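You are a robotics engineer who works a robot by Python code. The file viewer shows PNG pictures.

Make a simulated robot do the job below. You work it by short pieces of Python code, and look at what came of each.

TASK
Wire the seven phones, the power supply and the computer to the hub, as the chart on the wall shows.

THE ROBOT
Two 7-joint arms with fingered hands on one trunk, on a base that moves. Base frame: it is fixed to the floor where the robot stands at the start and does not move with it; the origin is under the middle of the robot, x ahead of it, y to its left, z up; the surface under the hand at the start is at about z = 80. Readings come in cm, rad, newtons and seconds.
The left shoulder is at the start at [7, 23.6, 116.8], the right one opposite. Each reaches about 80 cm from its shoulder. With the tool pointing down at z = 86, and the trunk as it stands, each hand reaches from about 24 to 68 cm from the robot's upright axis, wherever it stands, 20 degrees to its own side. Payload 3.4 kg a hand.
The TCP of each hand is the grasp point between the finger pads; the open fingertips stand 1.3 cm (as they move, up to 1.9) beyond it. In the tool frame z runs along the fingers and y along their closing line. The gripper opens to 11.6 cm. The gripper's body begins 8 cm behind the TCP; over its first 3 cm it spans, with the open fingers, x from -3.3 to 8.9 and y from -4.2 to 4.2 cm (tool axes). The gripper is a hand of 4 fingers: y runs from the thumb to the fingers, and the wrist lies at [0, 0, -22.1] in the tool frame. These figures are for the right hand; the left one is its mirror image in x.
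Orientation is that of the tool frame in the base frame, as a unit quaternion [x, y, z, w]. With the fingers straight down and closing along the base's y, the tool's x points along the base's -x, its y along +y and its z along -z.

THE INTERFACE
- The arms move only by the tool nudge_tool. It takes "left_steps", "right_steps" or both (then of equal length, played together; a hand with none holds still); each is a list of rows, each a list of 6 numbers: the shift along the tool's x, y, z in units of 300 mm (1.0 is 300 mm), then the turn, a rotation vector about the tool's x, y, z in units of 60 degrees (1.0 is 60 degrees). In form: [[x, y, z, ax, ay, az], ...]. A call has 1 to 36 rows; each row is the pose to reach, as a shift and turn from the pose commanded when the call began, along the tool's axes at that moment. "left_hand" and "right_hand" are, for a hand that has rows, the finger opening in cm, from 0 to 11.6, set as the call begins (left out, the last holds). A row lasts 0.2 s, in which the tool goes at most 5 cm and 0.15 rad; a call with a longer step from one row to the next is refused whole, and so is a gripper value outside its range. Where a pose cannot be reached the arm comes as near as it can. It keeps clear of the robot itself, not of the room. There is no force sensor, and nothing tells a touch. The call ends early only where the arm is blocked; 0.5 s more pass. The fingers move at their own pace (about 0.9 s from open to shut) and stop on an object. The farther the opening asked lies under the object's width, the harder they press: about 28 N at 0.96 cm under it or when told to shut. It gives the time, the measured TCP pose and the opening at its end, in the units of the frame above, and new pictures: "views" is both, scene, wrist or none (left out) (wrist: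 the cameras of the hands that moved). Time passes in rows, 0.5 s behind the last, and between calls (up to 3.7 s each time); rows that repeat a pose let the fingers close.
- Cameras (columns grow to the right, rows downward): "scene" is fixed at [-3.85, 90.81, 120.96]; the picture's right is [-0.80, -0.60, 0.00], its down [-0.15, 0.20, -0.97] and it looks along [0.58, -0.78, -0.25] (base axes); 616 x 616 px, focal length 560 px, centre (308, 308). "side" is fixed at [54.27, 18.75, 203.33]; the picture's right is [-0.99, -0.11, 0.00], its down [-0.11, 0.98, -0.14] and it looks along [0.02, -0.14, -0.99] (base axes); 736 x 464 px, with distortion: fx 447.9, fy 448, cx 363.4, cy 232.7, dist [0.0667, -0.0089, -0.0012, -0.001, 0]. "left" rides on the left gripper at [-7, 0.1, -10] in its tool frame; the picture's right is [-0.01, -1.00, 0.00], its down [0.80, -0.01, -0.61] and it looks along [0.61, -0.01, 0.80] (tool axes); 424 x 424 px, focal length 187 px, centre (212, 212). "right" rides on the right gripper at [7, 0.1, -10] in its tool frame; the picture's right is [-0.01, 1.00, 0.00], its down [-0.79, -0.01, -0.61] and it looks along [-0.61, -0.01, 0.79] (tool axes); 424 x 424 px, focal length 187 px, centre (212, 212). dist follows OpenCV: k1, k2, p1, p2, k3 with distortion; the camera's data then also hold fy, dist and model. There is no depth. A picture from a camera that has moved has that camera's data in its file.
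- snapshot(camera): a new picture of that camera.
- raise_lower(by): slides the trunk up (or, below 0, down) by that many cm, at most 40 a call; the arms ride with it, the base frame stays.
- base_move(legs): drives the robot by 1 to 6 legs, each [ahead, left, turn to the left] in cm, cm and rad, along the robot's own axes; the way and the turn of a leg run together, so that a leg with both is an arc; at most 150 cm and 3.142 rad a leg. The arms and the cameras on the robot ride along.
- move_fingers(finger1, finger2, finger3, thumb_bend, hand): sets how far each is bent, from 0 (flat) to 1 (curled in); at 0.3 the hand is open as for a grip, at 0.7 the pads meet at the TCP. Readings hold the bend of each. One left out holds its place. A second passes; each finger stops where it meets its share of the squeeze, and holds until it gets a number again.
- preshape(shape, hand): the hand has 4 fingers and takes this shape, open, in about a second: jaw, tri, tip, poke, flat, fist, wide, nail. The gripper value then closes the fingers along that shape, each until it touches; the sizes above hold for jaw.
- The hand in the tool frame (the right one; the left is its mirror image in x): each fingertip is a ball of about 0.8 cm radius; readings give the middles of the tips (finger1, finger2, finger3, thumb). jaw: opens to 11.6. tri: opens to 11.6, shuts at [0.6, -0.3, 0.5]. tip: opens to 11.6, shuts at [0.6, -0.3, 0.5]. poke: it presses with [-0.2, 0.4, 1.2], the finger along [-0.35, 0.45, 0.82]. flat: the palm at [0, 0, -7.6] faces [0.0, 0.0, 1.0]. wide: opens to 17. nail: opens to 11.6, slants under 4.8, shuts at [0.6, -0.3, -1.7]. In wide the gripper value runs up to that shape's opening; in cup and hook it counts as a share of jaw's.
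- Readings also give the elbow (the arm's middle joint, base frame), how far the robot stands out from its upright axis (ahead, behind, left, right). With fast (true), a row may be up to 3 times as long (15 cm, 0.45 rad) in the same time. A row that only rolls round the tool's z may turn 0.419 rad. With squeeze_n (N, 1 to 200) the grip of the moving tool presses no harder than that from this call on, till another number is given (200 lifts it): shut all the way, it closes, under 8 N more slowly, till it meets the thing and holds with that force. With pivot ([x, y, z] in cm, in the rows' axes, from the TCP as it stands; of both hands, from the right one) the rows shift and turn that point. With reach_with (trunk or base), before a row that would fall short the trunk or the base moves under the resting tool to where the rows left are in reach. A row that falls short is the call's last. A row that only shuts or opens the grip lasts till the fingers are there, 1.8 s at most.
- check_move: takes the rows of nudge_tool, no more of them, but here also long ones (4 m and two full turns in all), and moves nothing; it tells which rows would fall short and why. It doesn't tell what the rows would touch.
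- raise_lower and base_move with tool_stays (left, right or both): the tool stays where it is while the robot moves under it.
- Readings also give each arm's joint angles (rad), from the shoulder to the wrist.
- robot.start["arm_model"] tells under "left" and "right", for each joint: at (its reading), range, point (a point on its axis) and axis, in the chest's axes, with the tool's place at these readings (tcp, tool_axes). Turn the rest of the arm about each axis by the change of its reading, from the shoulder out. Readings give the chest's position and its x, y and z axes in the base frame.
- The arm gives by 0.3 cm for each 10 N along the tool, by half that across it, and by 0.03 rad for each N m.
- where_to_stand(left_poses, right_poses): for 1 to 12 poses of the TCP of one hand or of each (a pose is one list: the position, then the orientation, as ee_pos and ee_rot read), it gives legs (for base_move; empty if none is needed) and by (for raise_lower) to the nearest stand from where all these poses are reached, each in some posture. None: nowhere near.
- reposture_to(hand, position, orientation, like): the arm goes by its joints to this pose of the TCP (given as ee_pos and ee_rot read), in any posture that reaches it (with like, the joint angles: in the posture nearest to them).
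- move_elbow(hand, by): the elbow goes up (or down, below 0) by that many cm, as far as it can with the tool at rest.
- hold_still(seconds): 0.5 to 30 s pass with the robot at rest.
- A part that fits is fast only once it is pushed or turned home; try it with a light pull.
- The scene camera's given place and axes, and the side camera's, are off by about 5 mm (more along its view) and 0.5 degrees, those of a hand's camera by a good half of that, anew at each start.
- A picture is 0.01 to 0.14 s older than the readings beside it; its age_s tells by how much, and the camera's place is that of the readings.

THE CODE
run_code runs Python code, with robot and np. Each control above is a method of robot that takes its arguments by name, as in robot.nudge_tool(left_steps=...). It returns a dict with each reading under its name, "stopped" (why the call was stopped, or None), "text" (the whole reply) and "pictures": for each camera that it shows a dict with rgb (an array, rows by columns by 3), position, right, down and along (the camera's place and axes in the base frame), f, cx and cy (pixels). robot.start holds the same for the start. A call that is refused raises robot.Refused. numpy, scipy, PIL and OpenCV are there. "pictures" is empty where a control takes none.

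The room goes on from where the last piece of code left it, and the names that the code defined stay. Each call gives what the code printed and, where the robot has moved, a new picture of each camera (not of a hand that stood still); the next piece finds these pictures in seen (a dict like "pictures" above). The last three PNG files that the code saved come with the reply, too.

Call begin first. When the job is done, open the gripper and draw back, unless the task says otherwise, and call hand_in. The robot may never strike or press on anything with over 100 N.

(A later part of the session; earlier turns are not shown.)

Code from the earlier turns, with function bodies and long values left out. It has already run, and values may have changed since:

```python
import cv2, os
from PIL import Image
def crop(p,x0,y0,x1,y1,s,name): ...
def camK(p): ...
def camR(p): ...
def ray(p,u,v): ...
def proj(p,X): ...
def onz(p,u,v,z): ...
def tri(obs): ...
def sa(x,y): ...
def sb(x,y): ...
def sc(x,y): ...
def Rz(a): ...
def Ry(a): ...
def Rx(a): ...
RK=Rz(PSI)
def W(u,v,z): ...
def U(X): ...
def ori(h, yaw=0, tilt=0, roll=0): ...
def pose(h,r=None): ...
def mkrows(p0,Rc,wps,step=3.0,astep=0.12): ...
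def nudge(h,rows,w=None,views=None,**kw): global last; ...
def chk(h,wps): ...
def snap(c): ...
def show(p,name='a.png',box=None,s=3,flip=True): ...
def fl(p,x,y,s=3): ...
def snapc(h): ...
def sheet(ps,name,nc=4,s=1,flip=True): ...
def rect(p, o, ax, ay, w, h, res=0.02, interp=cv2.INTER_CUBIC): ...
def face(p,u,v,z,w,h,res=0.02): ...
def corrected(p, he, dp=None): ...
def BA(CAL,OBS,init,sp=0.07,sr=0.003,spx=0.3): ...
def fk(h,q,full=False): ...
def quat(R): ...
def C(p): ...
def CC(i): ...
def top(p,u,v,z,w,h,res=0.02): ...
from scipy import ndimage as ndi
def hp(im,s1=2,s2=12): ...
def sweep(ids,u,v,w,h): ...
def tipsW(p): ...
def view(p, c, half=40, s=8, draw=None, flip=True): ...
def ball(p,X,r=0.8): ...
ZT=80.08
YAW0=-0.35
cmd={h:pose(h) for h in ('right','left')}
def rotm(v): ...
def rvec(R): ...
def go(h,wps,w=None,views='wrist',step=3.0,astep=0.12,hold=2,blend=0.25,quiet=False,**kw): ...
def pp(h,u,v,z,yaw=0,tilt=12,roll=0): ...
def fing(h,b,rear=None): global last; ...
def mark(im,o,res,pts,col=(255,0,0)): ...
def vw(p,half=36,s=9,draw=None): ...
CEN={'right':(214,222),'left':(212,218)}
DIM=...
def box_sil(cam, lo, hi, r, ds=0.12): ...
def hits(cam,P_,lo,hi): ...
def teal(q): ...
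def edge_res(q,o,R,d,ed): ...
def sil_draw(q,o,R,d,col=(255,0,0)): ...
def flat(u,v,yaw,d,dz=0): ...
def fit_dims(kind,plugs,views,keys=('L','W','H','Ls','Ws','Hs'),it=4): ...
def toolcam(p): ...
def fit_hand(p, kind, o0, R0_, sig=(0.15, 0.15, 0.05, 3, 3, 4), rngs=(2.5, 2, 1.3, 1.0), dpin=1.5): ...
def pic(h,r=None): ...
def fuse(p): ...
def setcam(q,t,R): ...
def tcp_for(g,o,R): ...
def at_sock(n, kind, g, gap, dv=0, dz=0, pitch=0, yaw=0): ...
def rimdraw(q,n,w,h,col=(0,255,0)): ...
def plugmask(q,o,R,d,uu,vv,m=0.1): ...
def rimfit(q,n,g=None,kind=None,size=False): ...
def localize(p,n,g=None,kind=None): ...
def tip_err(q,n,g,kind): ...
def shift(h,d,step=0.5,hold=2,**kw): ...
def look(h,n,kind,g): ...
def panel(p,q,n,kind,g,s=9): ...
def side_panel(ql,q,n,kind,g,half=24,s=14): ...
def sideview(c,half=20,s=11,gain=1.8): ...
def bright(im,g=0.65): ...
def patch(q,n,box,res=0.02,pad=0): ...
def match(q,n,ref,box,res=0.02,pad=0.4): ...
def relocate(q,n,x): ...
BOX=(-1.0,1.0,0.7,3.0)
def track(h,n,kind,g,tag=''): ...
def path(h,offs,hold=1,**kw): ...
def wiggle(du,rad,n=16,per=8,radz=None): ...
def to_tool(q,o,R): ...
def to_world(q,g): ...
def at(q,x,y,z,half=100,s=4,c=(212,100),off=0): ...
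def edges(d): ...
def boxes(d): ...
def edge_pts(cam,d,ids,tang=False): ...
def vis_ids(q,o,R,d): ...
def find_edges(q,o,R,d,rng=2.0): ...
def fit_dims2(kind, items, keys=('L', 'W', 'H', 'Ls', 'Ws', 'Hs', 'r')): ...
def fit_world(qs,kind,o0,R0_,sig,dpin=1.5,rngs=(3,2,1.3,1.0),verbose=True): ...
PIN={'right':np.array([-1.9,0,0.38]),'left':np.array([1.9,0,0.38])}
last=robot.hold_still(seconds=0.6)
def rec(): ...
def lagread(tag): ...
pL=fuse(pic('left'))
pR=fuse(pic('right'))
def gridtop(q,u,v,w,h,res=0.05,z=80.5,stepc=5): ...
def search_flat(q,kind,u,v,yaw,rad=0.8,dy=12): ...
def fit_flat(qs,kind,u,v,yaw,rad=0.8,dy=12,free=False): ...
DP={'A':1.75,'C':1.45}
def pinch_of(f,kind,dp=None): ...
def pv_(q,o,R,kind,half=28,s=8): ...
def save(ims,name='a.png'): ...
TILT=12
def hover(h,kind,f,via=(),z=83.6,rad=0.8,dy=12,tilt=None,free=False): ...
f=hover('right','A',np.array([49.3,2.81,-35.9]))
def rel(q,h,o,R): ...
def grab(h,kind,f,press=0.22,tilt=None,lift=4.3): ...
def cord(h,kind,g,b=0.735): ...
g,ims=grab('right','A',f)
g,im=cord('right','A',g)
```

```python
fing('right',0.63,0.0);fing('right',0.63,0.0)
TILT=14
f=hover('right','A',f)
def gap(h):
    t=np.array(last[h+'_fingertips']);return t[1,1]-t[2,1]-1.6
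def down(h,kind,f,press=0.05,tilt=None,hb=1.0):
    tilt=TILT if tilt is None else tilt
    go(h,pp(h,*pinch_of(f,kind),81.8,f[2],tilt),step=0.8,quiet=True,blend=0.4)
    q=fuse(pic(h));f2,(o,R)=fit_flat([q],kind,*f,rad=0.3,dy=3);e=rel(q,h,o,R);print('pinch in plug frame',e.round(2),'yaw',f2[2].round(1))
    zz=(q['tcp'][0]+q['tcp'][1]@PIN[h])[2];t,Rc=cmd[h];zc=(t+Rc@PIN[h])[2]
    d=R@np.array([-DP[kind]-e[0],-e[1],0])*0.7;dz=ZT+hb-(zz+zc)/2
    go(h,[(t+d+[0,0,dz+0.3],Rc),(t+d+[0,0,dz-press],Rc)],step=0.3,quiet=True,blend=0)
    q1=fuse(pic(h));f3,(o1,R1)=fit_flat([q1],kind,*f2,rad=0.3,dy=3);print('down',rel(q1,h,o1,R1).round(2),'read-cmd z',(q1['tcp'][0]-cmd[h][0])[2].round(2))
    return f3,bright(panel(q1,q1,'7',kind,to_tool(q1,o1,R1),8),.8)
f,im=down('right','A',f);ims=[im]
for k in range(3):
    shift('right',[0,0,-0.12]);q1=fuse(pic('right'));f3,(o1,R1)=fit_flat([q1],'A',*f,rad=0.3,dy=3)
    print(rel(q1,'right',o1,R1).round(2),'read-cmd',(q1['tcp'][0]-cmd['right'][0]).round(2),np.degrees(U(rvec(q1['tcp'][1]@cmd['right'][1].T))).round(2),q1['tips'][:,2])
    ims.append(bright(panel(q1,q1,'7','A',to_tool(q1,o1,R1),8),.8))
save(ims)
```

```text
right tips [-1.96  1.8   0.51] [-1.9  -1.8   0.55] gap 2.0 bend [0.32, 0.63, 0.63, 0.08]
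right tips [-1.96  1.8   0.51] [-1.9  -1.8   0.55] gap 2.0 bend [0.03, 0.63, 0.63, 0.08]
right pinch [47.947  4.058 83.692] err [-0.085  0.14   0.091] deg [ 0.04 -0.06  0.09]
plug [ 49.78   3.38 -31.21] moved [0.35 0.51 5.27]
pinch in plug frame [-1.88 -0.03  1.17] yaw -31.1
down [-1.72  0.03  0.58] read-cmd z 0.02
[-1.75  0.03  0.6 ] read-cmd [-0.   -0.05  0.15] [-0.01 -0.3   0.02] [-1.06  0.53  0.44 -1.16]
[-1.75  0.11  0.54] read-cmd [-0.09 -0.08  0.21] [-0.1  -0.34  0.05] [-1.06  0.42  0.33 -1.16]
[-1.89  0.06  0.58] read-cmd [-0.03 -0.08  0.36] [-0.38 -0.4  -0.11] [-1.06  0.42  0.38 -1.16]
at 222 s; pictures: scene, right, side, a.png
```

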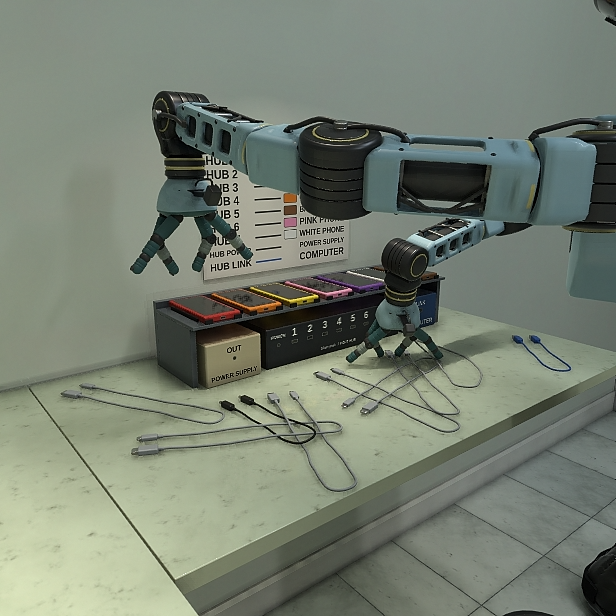

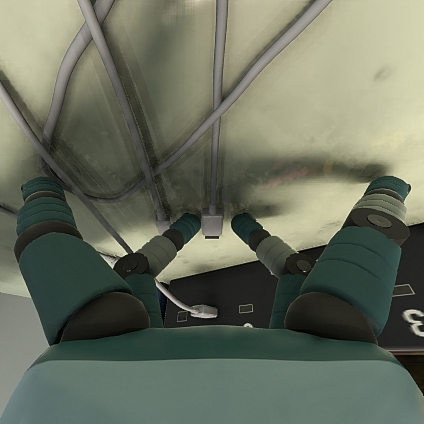

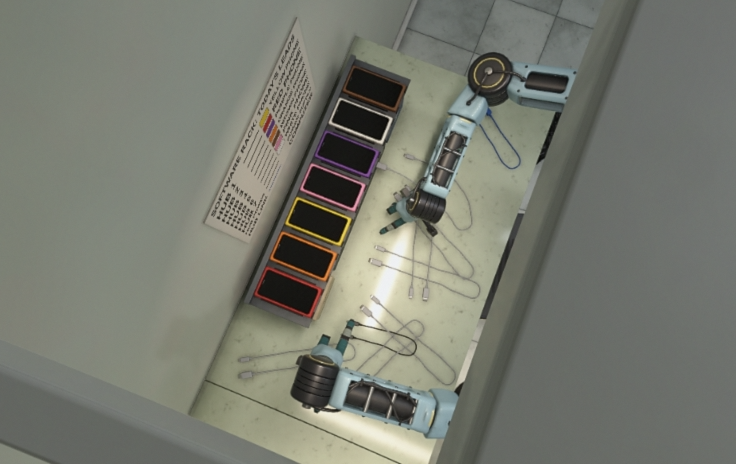

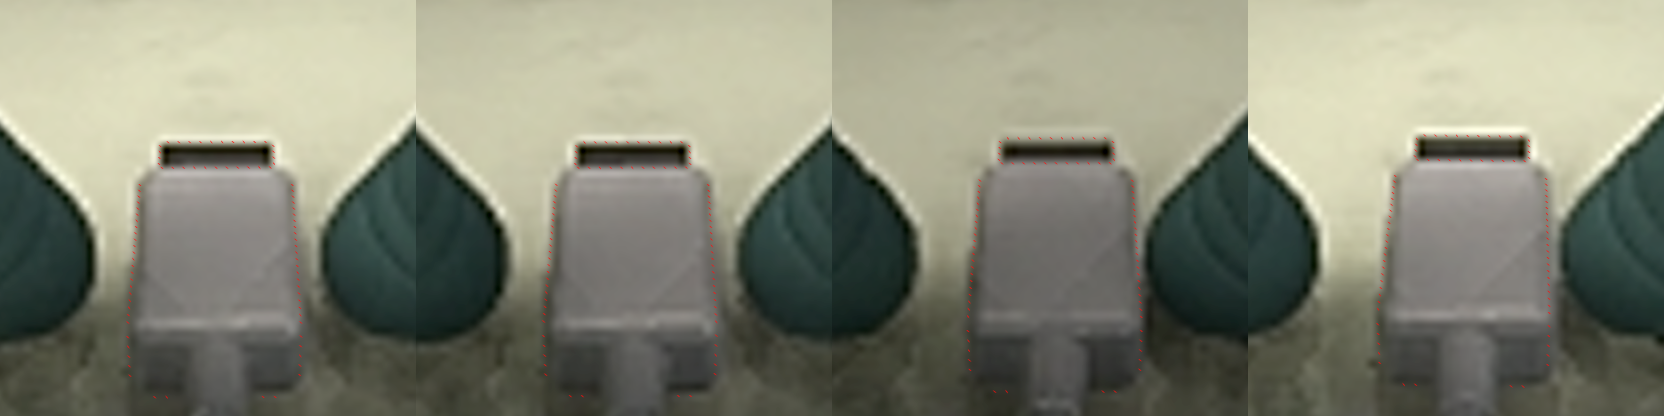

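```python
def state(h,kind,f,tag):
    q1=fuse(pic(h));f3,(o1,R1)=fit_flat([q1],kind,*f,rad=0.35,dy=3)
    e=rel(q1,h,o1,R1);print(tag,'pinch',e.round(2),'ball z',(e[2]+0.38-q1['tips'][1:3,2]).round(2),'y',q1['tips'][1:3,1],'read-cmd z',(q1['tcp'][0]-cmd[h][0])[2].round(2))
    return f3,to_tool(q1,o1,R1),bright(panel(q1,q1,'7',kind,to_tool(q1,o1,R1),8),.8)
shift('right',[0,0,0.42],squeeze_n=6);f,g0,im=state('right','A',f,'up');ims=[]
fing('right',0.72);shift('right',[0,0,0],hold=4);f,g0,im=state('right','A',f,'closed');ims.append(im)
shift('right',[0,0,-0.45],step=0.15);f,g0,im=state('right','A',f,'pressed');ims.append(im)
shift('right',[0,0,1.5],step=0.25);p=pic('right');print(p['tips'][1:3]);ims.append(bright(panel(p,p,'7','A',g0,8),.8))
save(ims)
```

```text
up pinch [-1.68  0.17  0.56] ball z [0.56 0.49] y [ 1.93 -1.95] read-cmd z -0.07
right tips [-1.87  1.23  0.48] [-1.95 -1.81  0.46] gap 1.44 bend [0.0, 0.68, 0.63, 0.08]
closed pinch [-1.61  0.33  0.53] ball z [0.55 0.44] y [ 1.03 -1.99] read-cmd z -0.09
pressed pinch [-1.58  0.35  0.49] ball z [0.51 0.4 ] y [ 1.03 -1.99] read-cmd z 0.3
[[-1.9   1.03  0.36]
 [-1.82 -2.    0.53]]
at 229 s; pictures: scene, right, side, a.png
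```

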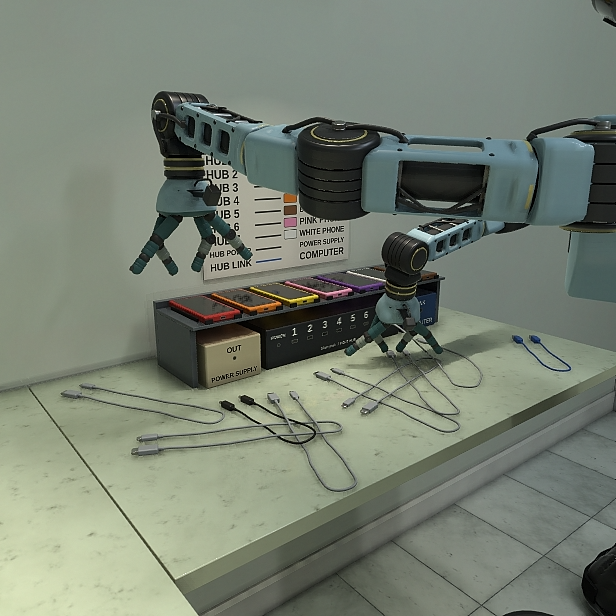

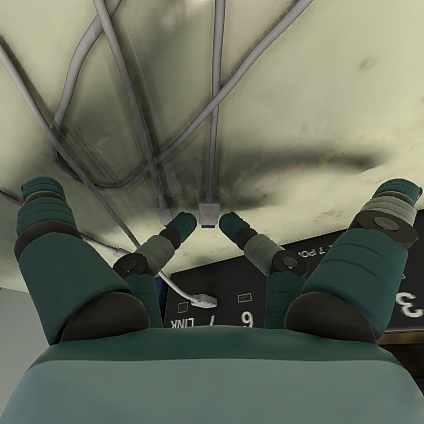

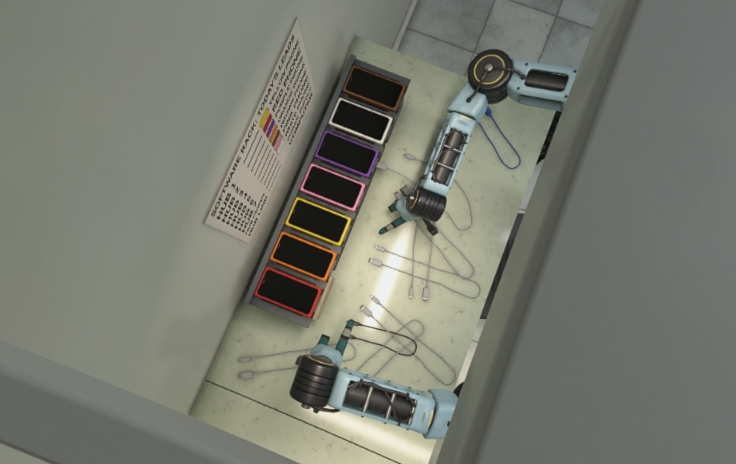

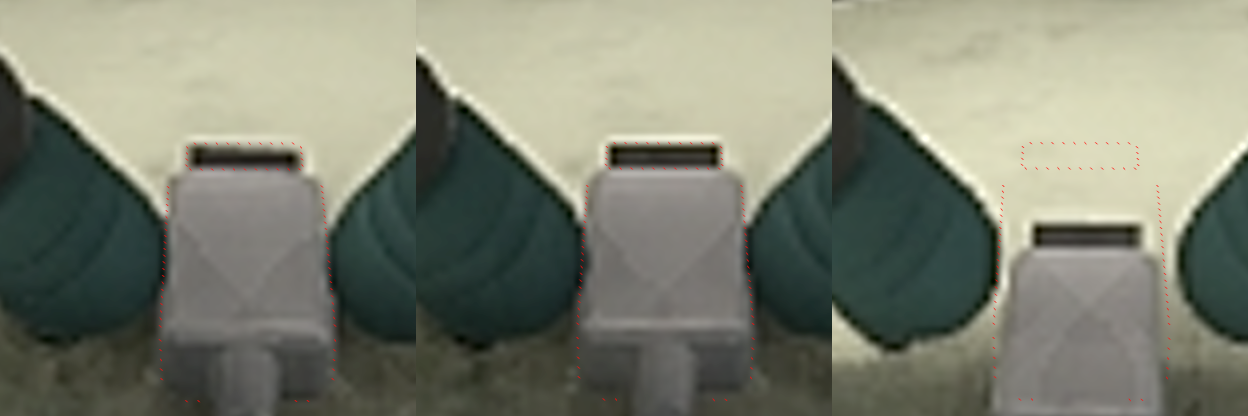

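```python
shift('right',[0,0,0],squeeze_n=200);fing('right',0.625)
f,im=down('right','A',f,press=0.0);ims=[]
fing('right',0.66);shift('right',[0,0,0]);f,g0,im=state('right','A',f,'closed');ims.append(im)
shift('right',[0,0,-0.3],step=0.15);fing('right',0.672);shift('right',[0,0,0]);f,g0,im=state('right','A',f,'pressed');ims.append(im)
shift('right',[0,0,1.5],step=0.25);p=pic('right');print(p['tips'][1:3]);ims.append(bright(panel(p,p,'7','A',g0,8),.8))
save(ims)
```

```text
right tips [-1.91  1.94  0.48] [-1.8  -1.92  0.51] gap 2.26 bend [0.0, 0.62, 0.62, 0.08]
pinch in plug frame [-1.75  0.04  1.16] yaw -34.6
down [-1.84 -0.04  0.58] read-cmd z -0.02
right tips [-1.94  1.39  0.47] [-1.95 -1.57  0.55] gap 1.36 bend [0.0, 0.66, 0.65, 0.08]
closed pinch [-1.93 -0.14  0.63] ball z [0.63 0.56] y [ 1.48 -1.4 ] read-cmd z 0.03
right tips [-1.93  1.4   0.61] [-1.89 -1.28  0.52] gap 1.08 bend [0.0, 0.66, 0.66, 0.08]
pressed pinch [-1.82 -0.09  0.55] ball z [0.39 0.41] y [ 1.34 -1.28] read-cmd z 0.24
[[-1.93  1.29  0.5 ]
 [-1.9  -1.4   0.51]]
at 241 s; pictures: scene, right, side, a.png
```

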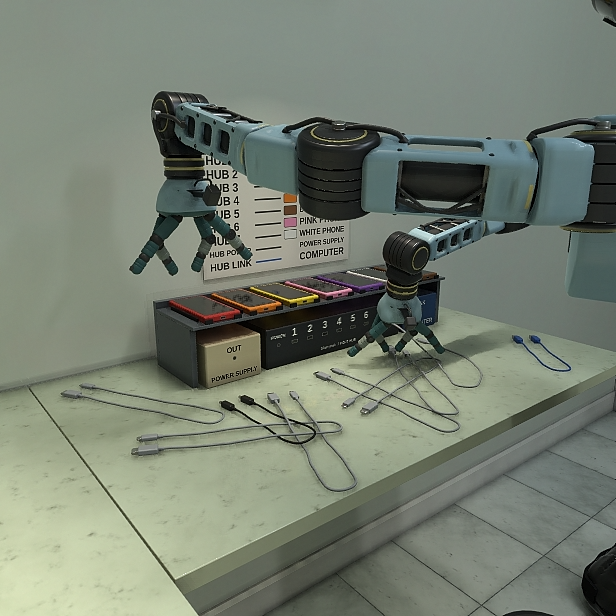

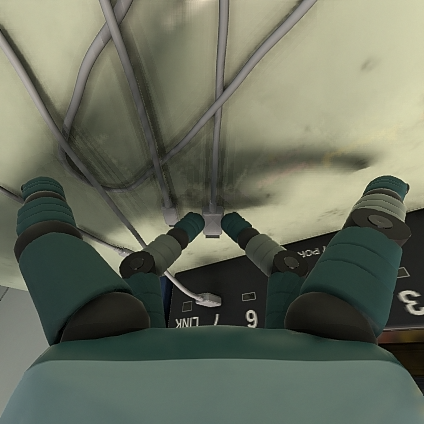

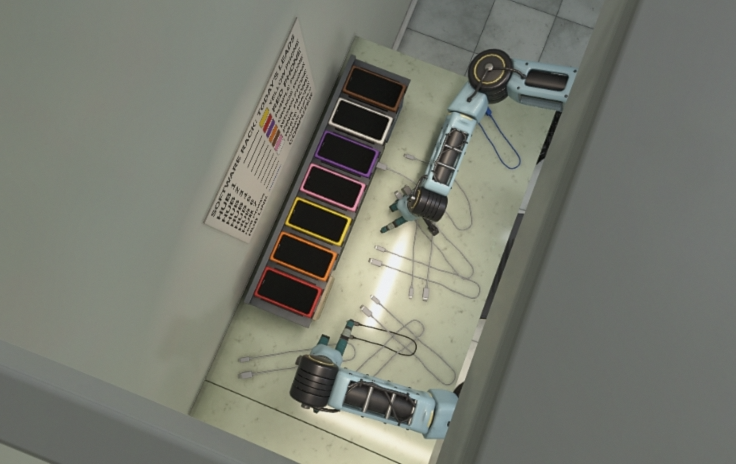

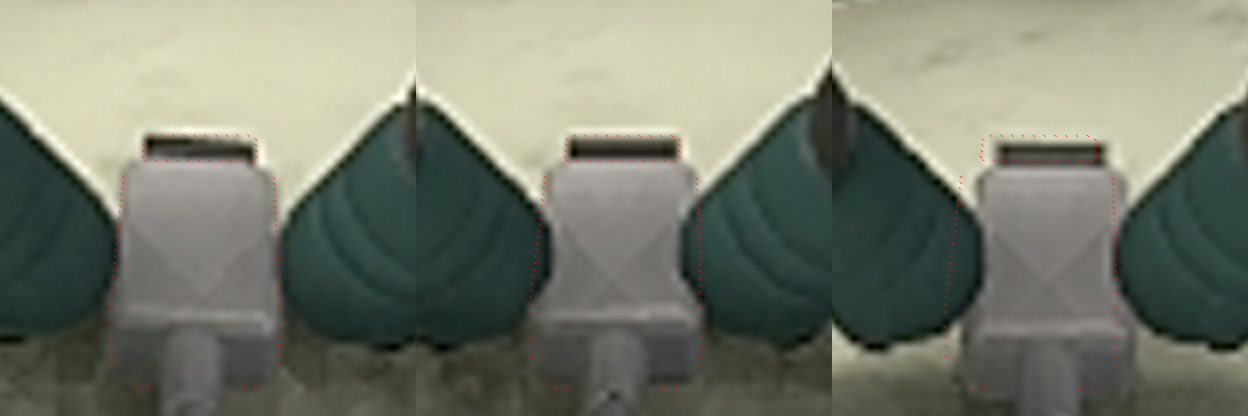

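```python
shift('right',[0,0,3.0],step=0.6);p=pic('right')
g=fit_hand(p,'A',*g0,sig=(0.1,0.15,0.03,1.5,3,2),dpin=1.8,rngs=(3,2,1.3,1));ims=[bright(panel(p,p,'7','A',g,8),.8)]
fing('right',None,0.5);fing('right',None,0.62);shift('right',[0,0,0]);p=pic('right');ims.append(bright(view(p,(214,205),52,4),.8))
fing('right',None,0.72);shift('right',[0,0,0]);p=pic('right');print(p['tips'])
g=fit_hand(p,'A',*g,sig=(0.05,0.1,0.02,1,3,2),dpin=1.8);ims.append(bright(panel(p,p,'7','A',g,8),.8));ims.append(bright(view(p,(214,205),52,4),.8))
save(ims)
```

```text
in hand: shift [-0.127 -0.138  0.012] roll,pitch,yaw [ 1.1 -2.   0.9] n 55 med px 0.19
right tips [-1.91  1.23  0.49] [-1.92 -1.15  0.48] gap 0.78 bend [0.33, 0.67, 0.67, 0.5]
right tips [-1.91  1.23  0.49] [-1.92 -1.15  0.48] gap 0.78 bend [0.6, 0.67, 0.67, 0.62]
right tips [-1.91  1.23  0.49] [-1.92 -1.15  0.48] gap 0.78 bend [0.71, 0.67, 0.67, 0.71]
[[ 1.9   0.72  0.41]
 [-1.91  1.23  0.49]
 [-1.92 -1.15  0.48]
 [ 1.83 -0.66  0.43]]
in hand: shift [0.171 0.088 0.011] roll,pitch,yaw [-0.1 -2.4 -0.2] n 26 med px 0.17
at 249 s; pictures: scene, right, side, a.png
```

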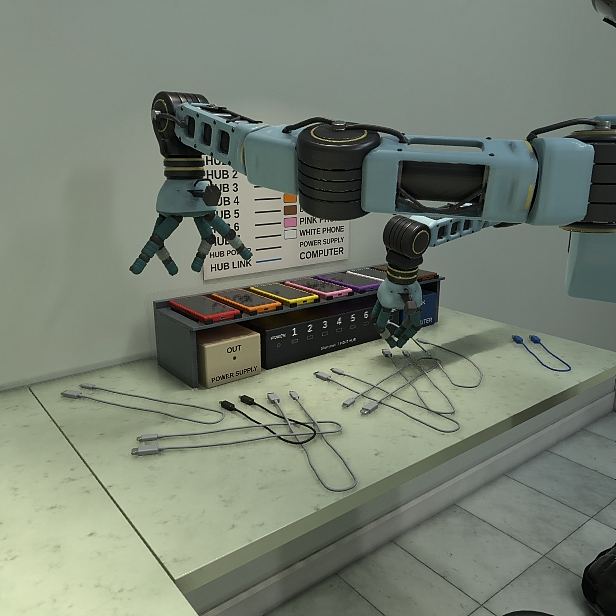

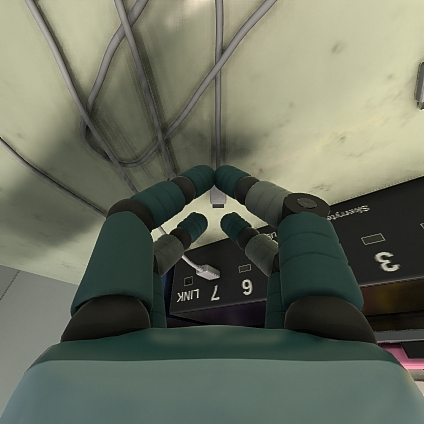

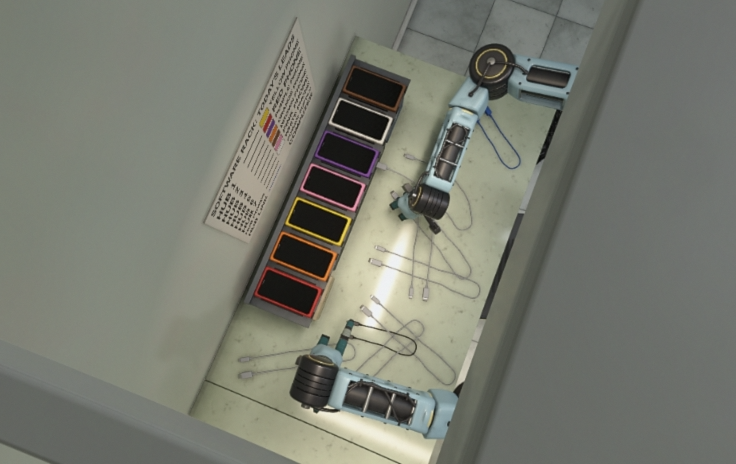

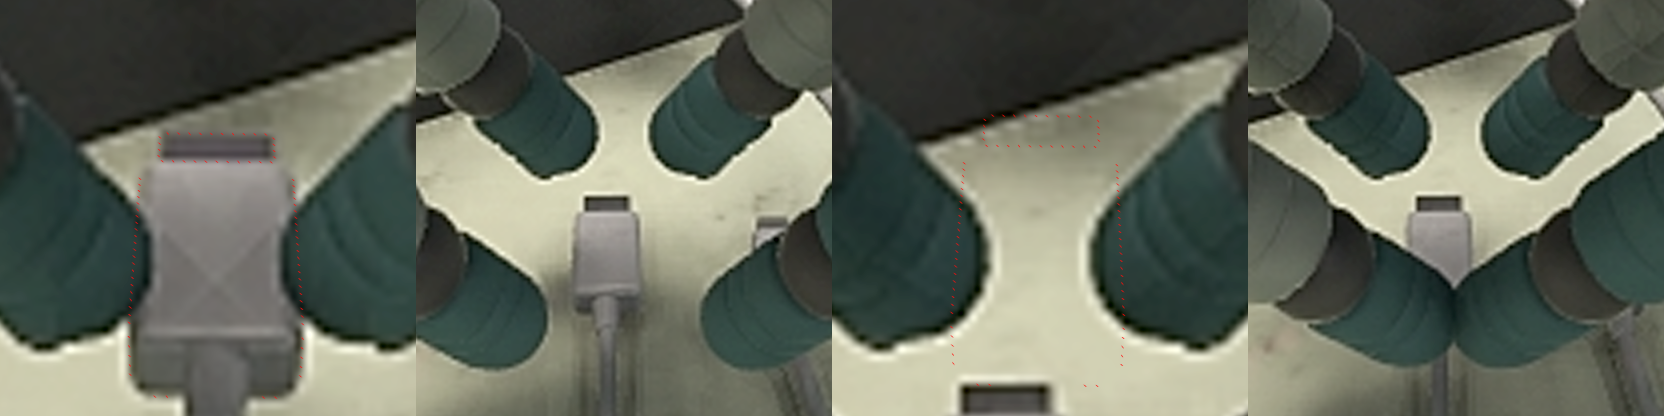

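```python
fing('right',0.6,0.55)
shift('right',[0,0,5],step=1.5)
last=robot.preshape(shape='nail',hand='right')
PINJ={'right':np.array([-1.9,0,0.42]),'left':np.array([1.9,0,0.42])}
PINN={'right':np.array([-1.9,0,-1.68]),'left':np.array([1.9,0,-1.68])}
PIN=dict(PINJ);PIN['right']=PINN['right']
shift('right',[0,0,0],w=2.6,hold=6);print(last['right_fingertips'])
q=fuse(pic('right'));f,(o,R)=fit_flat([q],'A',*f,rad=1.5,dy=18);print(f)
save([pv_(q,o,R,'A',60,5)])
```

```text
right tips [-1.99  2.16  0.41] [-1.86 -2.29  0.49] gap 2.85 bend [0.56, 0.6, 0.6, 0.55]
[[1.87, 2.17, -1.72], [-1.86, 2.12, -1.79], [-1.91, -2.12, -1.75], [1.89, -2.08, -1.72]]
[ 50.695   3.123 -30.862]
at 255 s; pictures: scene, right, side, a.png
```

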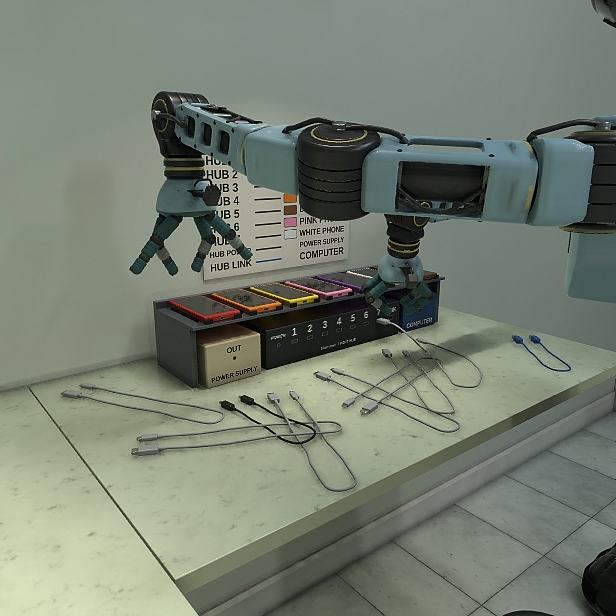

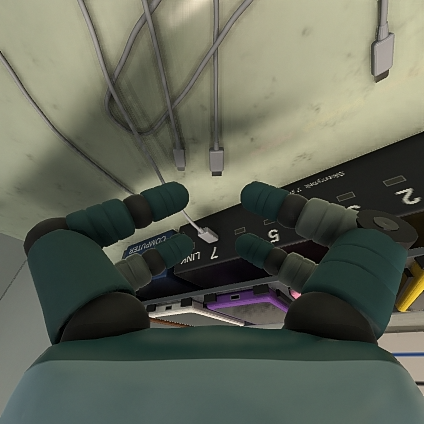

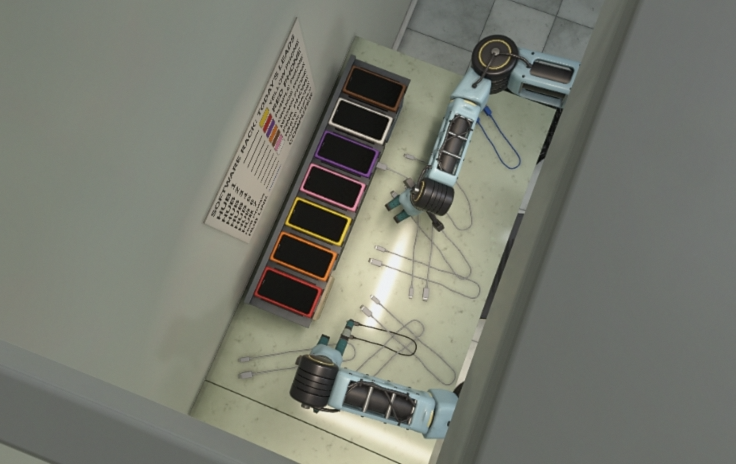

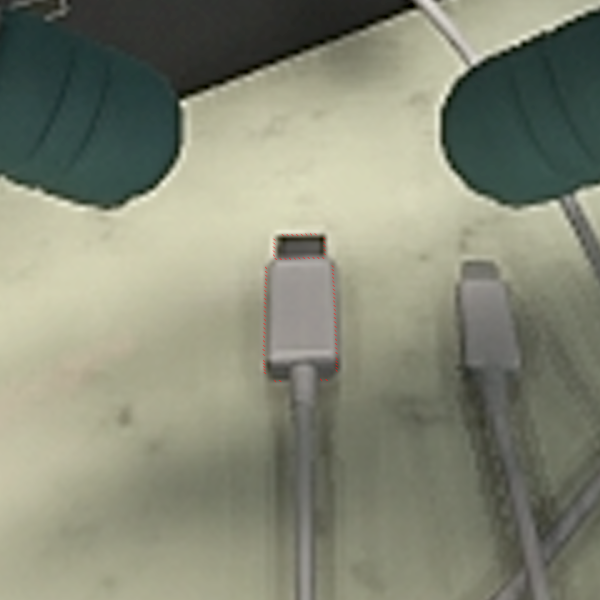

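```python
CEN['right']=(214,235)
f=hover('right','A',f,z=83.0,tilt=0,rad=0.4,dy=6)
f,im=down('right','A',f,press=0,tilt=0,hb=1.0);ims=[]
for k in range(3):
    shift('right',[0,0,-0.13]);q1=fuse(pic('right'));f,(o1,R1)=fit_flat([q1],'A',*f,rad=0.3,dy=3)
    print(rel(q1,'right',o1,R1).round(2),'read-cmd',(q1['tcp'][0]-cmd['right'][0]).round(2),np.degrees(U(rvec(q1['tcp'][1]@cmd['right'][1].T))).round(2),q1['tips'][:,2])
ims.append(bright(view(q1,(214,222),52,5,sil_draw(q1,o1,R1,DIM['A'])),.8))
save(ims)
```

```text
right pinch [49.328  3.919 82.961] err [ 0.131 -0.109 -0.04 ] deg [-0.33  0.16 -0.06]
plug [ 50.62   3.03 -30.32] moved [-0.07 -0.1   0.54]
pinch in plug frame [-1.77 -0.05  1.31] yaw -30.8
down [-1.75 -0.02  0.42] read-cmd z -0.14
[-1.76 -0.1   0.35] read-cmd [-0.02 -0.15 -0.07] [ 0.06 -0.12 -0.15] [-1.72 -1.79 -1.75 -1.72]
[-1.78 -0.11  0.34] read-cmd [-0.03 -0.13  0.04] [ 0.   -0.09 -0.16] [-1.72 -1.73 -1.75 -1.72]
[-1.79 -0.03  0.32] read-cmd [-0.02 -0.1   0.15] [ 0.11 -0.19 -0.28] [-1.79 -1.71 -1.83 -1.81]
at 260 s; pictures: scene, right, side, a.png
```

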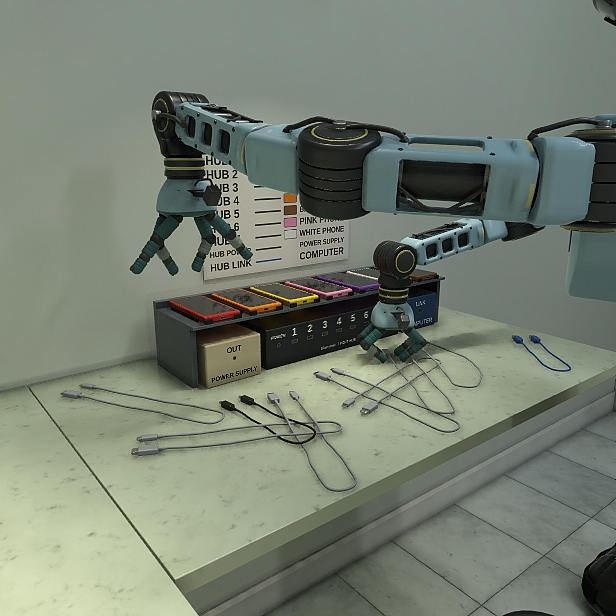

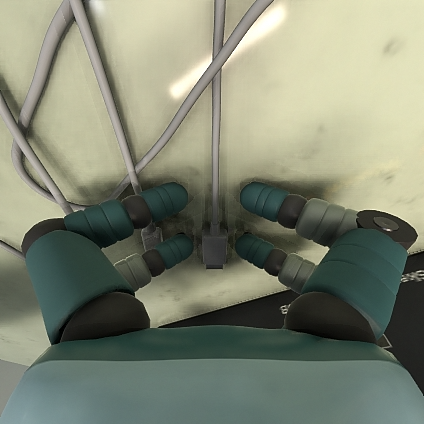

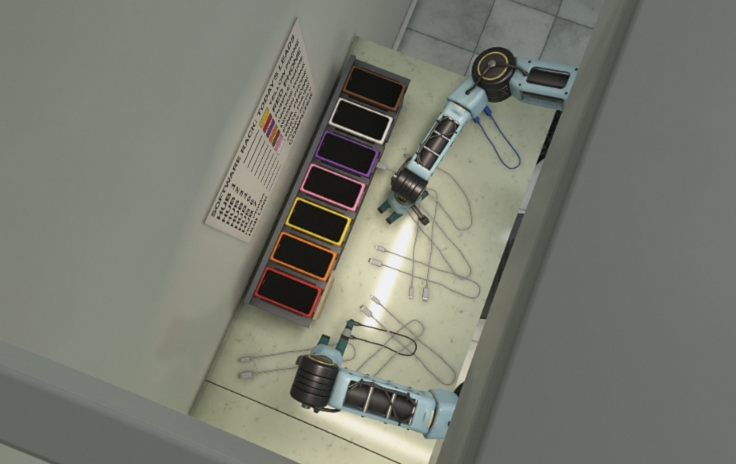

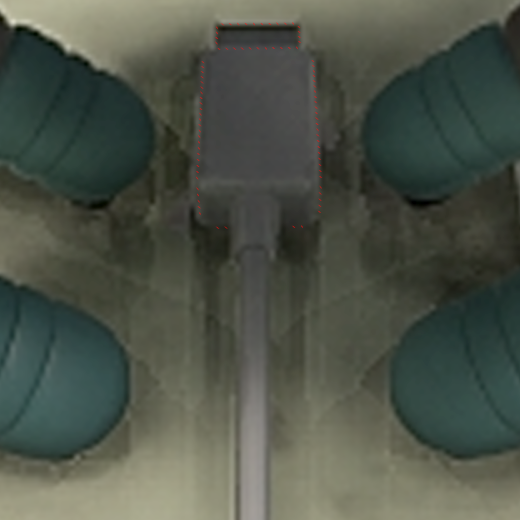

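```python
shift('right',[0,0,0.1]);ims=[]
shift('right',[0,0,0],w=0,squeeze_n=5,hold=6);p=pic('right');print(p['tips'],last['right_gripper_width'])
g0=to_tool(q1,o1,R1);ims.append(bright(view(p,(214,222),52,5,sil_draw(toolcam(p),*g0,DIM['A'])),.8))
shift('right',[0,0,1.6],step=0.8);p=pic('right');print(p['tips'],last['right_gripper_width'])
ims.append(bright(view(p,(214,222),52,5,sil_draw(toolcam(p),*g0,DIM['A'])),.8))
save(ims)
```

```text
[[ 1.91  0.72 -1.69]
 [-1.88  1.33 -1.83]
 [-1.84 -1.39 -1.85]
 [ 1.9  -0.58 -1.72]] 0.12
[[ 1.91  0.72 -1.69]
 [-1.88  1.33 -1.83]
 [-1.84 -1.39 -1.85]
 [ 1.9  -0.58 -1.72]] 0.1
at 264 s; pictures: scene, right, side, a.png
```

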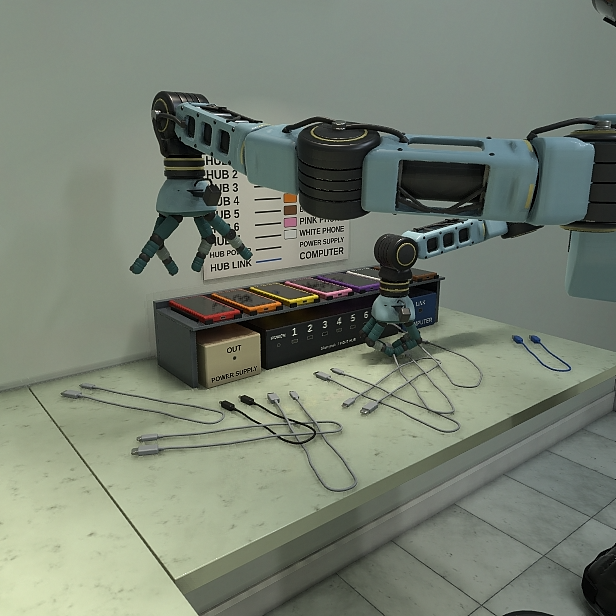

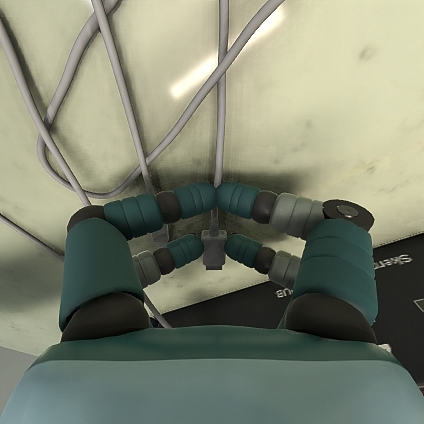

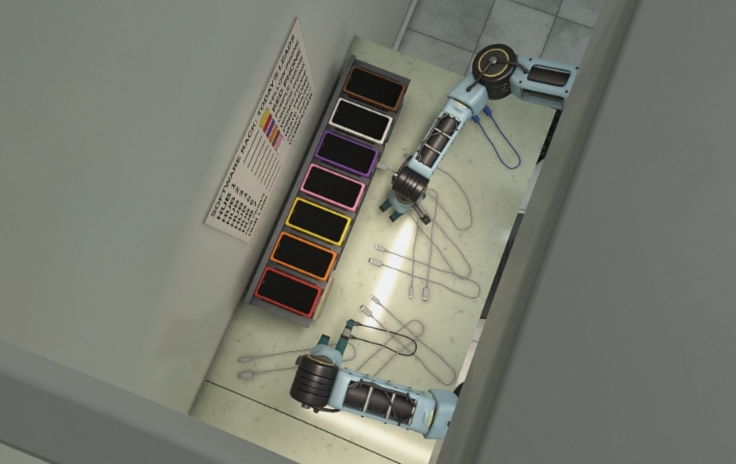

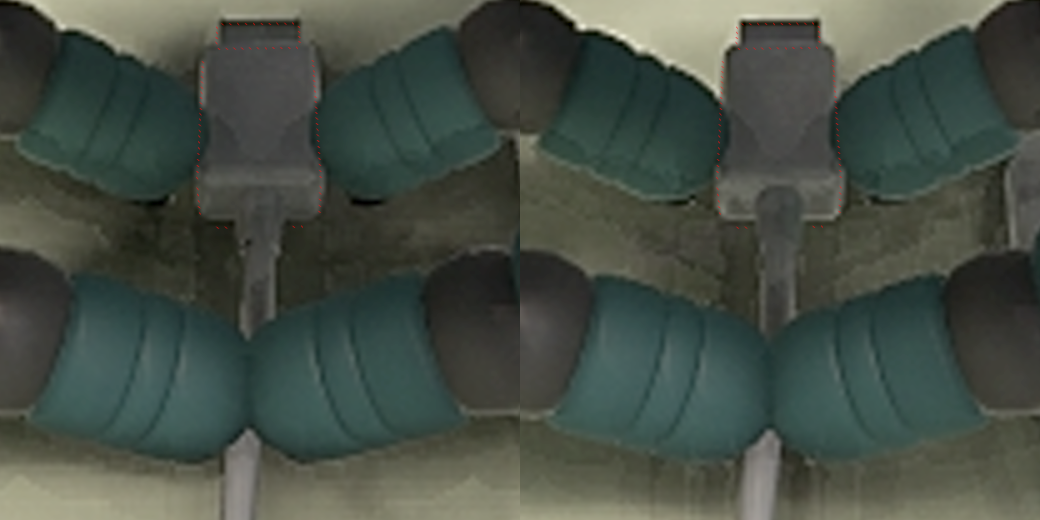

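```python
ims=[]
for i,v in ((0,1.5),(5,1.5),(8,1.5),(9,10),(3,-17),(2,-17),(14,37),(13,37)):
    q=CC(i);im=face(q,57.0,v,91.5,3,4,0.012).copy();print(i,U(q['position']))
    for z in (92,91.5,91): y=int((im.shape[0]-1)/2-(z-91.5)/0.012);cv2.line(im,(0,y),(30,y),(255,0,0),1)
    ims.append(bright(im))
save(ims)
```

```text
0 [40.459  2.829 93.935]
5 [39.847 -3.922 96.703]
8 [ 42.23    3.837 104.689]
9 [ 42.202  14.112 104.434]
3 [ 42.209 -14.993 103.456]
2 [ 40.449 -15.152  94.955]
14 [40.183 37.93  97.139]
13 [ 39.497  37.884 106.868]
at 264 s; pictures: none, as the robot has not moved
```

View /workdir/runs/start0/a.png

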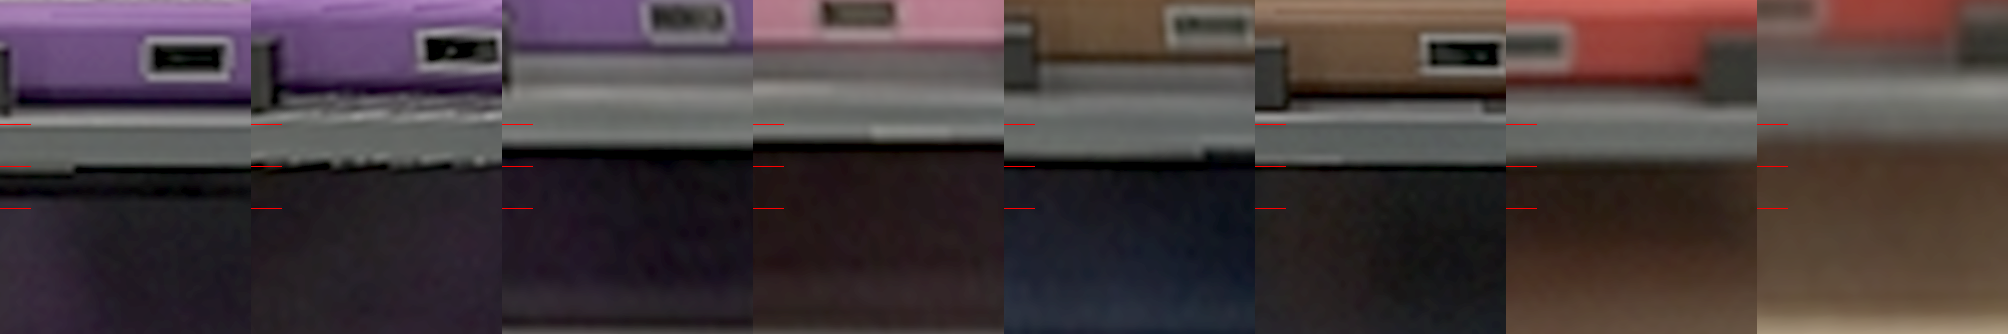

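```python
def hv(p,g,kind,half=34,s=7):
    c=proj(toolcam(p),g[0]-g[1][:,0]*1.0)[0].round();return bright(view(p,c,half,s,sil_draw(toolcam(p),*g,DIM[kind])),.75)
def inhand(h,kind,g,sig=(0.05,0.1,0.03,1,2,2),rngs=(2.5,2,1.3,1)):
    p=pic(h);g=fit_hand(p,kind,*g,sig=sig,dpin=DP[kind],rngs=rngs);t=p['tips']
    pin=(t[1]+t[2])/2;print('  pinch in plug',(g[1].T@(pin-g[0])).round(2),'gaps',round(t[1,1]-t[2,1]-1.6,2),round(t[0,1]-t[3,1]-1.6,2),'pitch in hand',np.degrees(np.arcsin(g[1][2,0])).round(1));return g,hv(p,g,kind)
g,im=inhand('right','A',g0,sig=(0.05,0.1,0.15,1,2,2));ims=[im]
shift('right',[0,0,0],w=0,squeeze_n=14,hold=5);g,im=inhand('right','A',g);ims.append(im)
shift('right',[0,0,0],w=0,squeeze_n=200,hold=8);g,im=inhand('right','A',g);ims.append(im)
shift('right',[0,0,0],hold=14);g,im=inhand('right','A',g);ims.append(im)
save(ims,'b.png')
```

```text
in hand: shift [0.    0.005 0.123] roll,pitch,yaw [-0.4  1.2 -0.9] n 57 med px 0.17
  pinch in plug [-1.84 -0.06  0.35] gaps 1.12 -0.3 pitch in hand 1.3
in hand: shift [-0.009 -0.019  0.009] roll,pitch,yaw [0.1 0.  0.5] n 57 med px 0.22
  pinch in plug [-1.76 -0.07  0.27] gaps 0.89 -0.4 pitch in hand 1.3
in hand: shift [-0.174  0.065 -0.013] roll,pitch,yaw [ 0.1 -0.5 -6.9] n 26 med px 0.12
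  pinch in plug [-1.58  0.14  0.43] gaps 0.45 -0.5 pitch in hand 0.8
in hand: shift [-0.099  0.009 -0.002] roll,pitch,yaw [-0.6 -0.5 -0.7] n 25 med px 0.18
  pinch in plug [-1.48  0.13  0.43] gaps 0.45 -0.5 pitch in hand 0.2
at 271 s; pictures: scene, side, b.png
```

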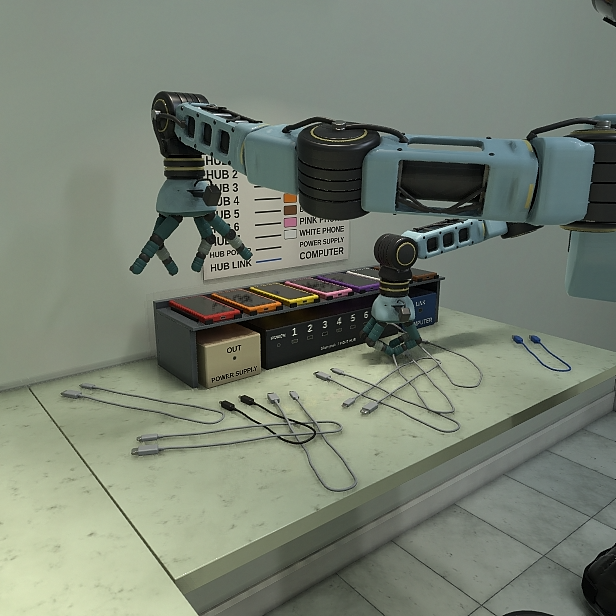

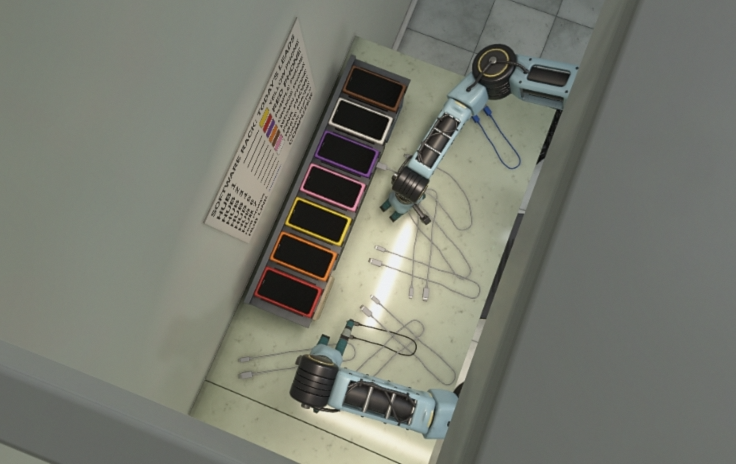

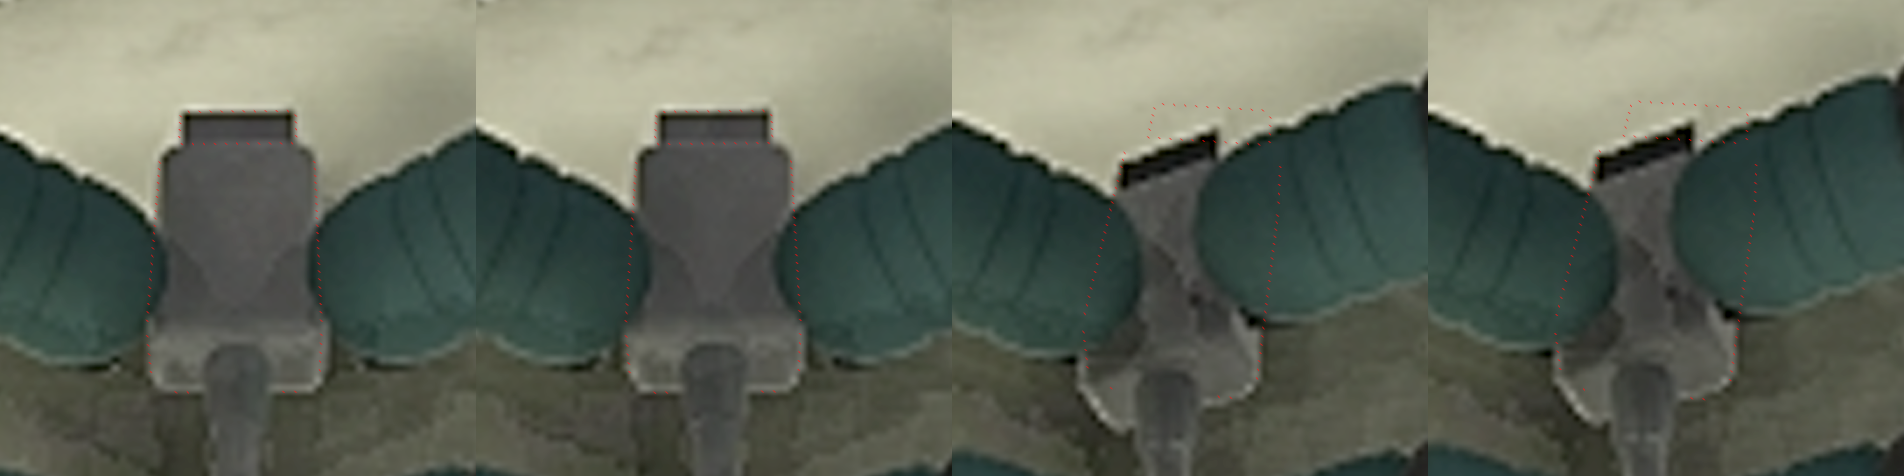

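```python
shift('right',[0,0,0],w=0,squeeze_n=6,hold=3)
shift('right',[0,0,-1.3],step=0.5);shift('right',[0,0,0],w=2.6,hold=6);shift('right',[0,0,1.5],step=0.8)
DP['A']=1.9
q=fuse(pic('right'));f,(o,R)=fit_flat([q],'A',*f,rad=1.0,dy=12);print(f)
save([pv_(q,o,R,'A',40,6)],'c.png')
```

```text
[ 50.711   2.974 -26.979]
at 277 s; pictures: scene, right, side, c.png
```

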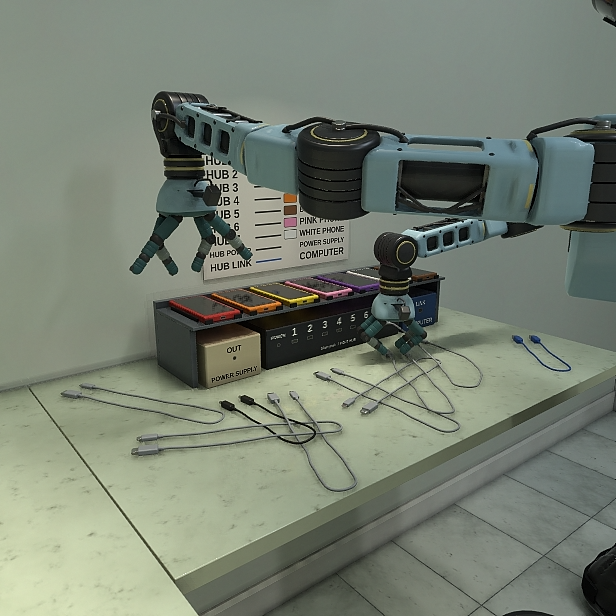

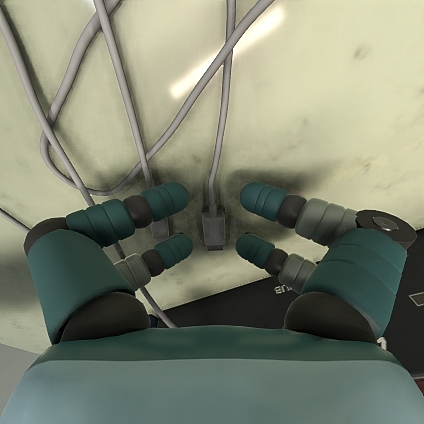

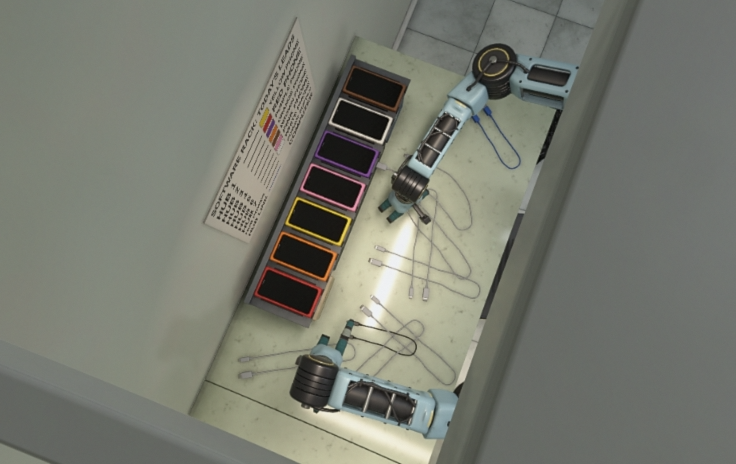

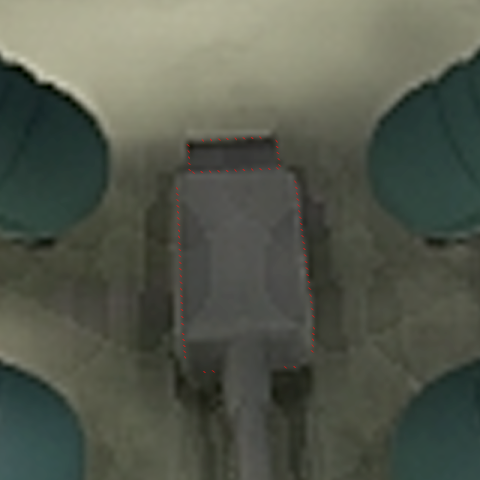

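```python
_n=[0]
def save(ims,name=None):
    _n[0]+=1;name='p%d.png'%(_n[0]%7)
    if os.path.exists(name):os.remove(name)
    H=max(i.shape[0] for i in ims);Image.fromarray(np.hstack([np.pad(i,((0,H-i.shape[0]),(0,0),(0,0))) for i in ims])).save(name)
def nailgrab(h,kind,f,sq=10,press=0.12,lift=1.6):
    f3,im=down(h,kind,f,press=press,tilt=0,hb=0.8)
    q1=fuse(pic(h));g0=to_tool(q1,*flat(*f3,DIM[kind]))
    shift(h,[0,0,0],w=0,squeeze_n=5,hold=6)
    shift(h,[0,0,lift],step=0.8)
    if sq!=5: shift(h,[0,0,0],w=0,squeeze_n=sq,hold=4)
    g,im2=inhand(h,kind,g0,sig=(0.05,0.15,0.15,3,2,3),rngs=(3.5,2.5,1.5,1))
    return g,[hv(q1,g0,kind),im2]
g,ims=nailgrab('right','A',f)
t,Rc=cmd['right'];go('right',(t+[0,0,2.7],Rc),step=0.8,quiet=True)
g,im=inhand('right','A',g);ims.append(im)
go('right',[at_sock('5','A',g,3,pitch=-2),at_sock('5','A',g,1.5,pitch=-2)],step=1.0,astep=0.08)
g,im=inhand('right','A',g);ims.append(im);p,q,e=look('right','5','A',g);ref=patch(q,'5',BOX)
save(ims)
```

```text
pinch in plug frame [-1.88 -0.18  1.22] yaw -28.5
down [-1.92 -0.02  0.33] read-cmd z 0.07
in hand: shift [-0.022  0.008 -0.222] roll,pitch,yaw [18.7 -2.6 -2.6] n 30 med px 0.12
  pinch in plug [-1.86  0.18  0.76] gaps 0.59 -0.37 pitch in hand -2.1
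in hand: shift [-0.002 -0.014  0.001] roll,pitch,yaw [0.6 0.2 0.3] n 33 med px 0.18
  pinch in plug [-1.86  0.2   0.76] gaps 0.59 -0.37 pitch in hand -2.0
right pinch [53.37   6.361 85.355] err [-0.016  0.104  0.066] deg [-0.14 -0.08 -0.05]
in hand: shift [ 0.026 -0.041  0.005] roll,pitch,yaw [0.3 0.7 0.5] n 25 med px 0.12
  pinch in plug [-1.89  0.24  0.75] gaps 0.59 -0.37 pitch in hand -1.5
 tip vs 5: seen [-1.58 -0.07 -0.11] read [-1.48  0.06 -0.  ] cmd [-1.48  0.01 -0.01] ang [ 0.2 -1.3  0.4] r2 0.78
at 287 s; pictures: scene, right, side, p1.png
```

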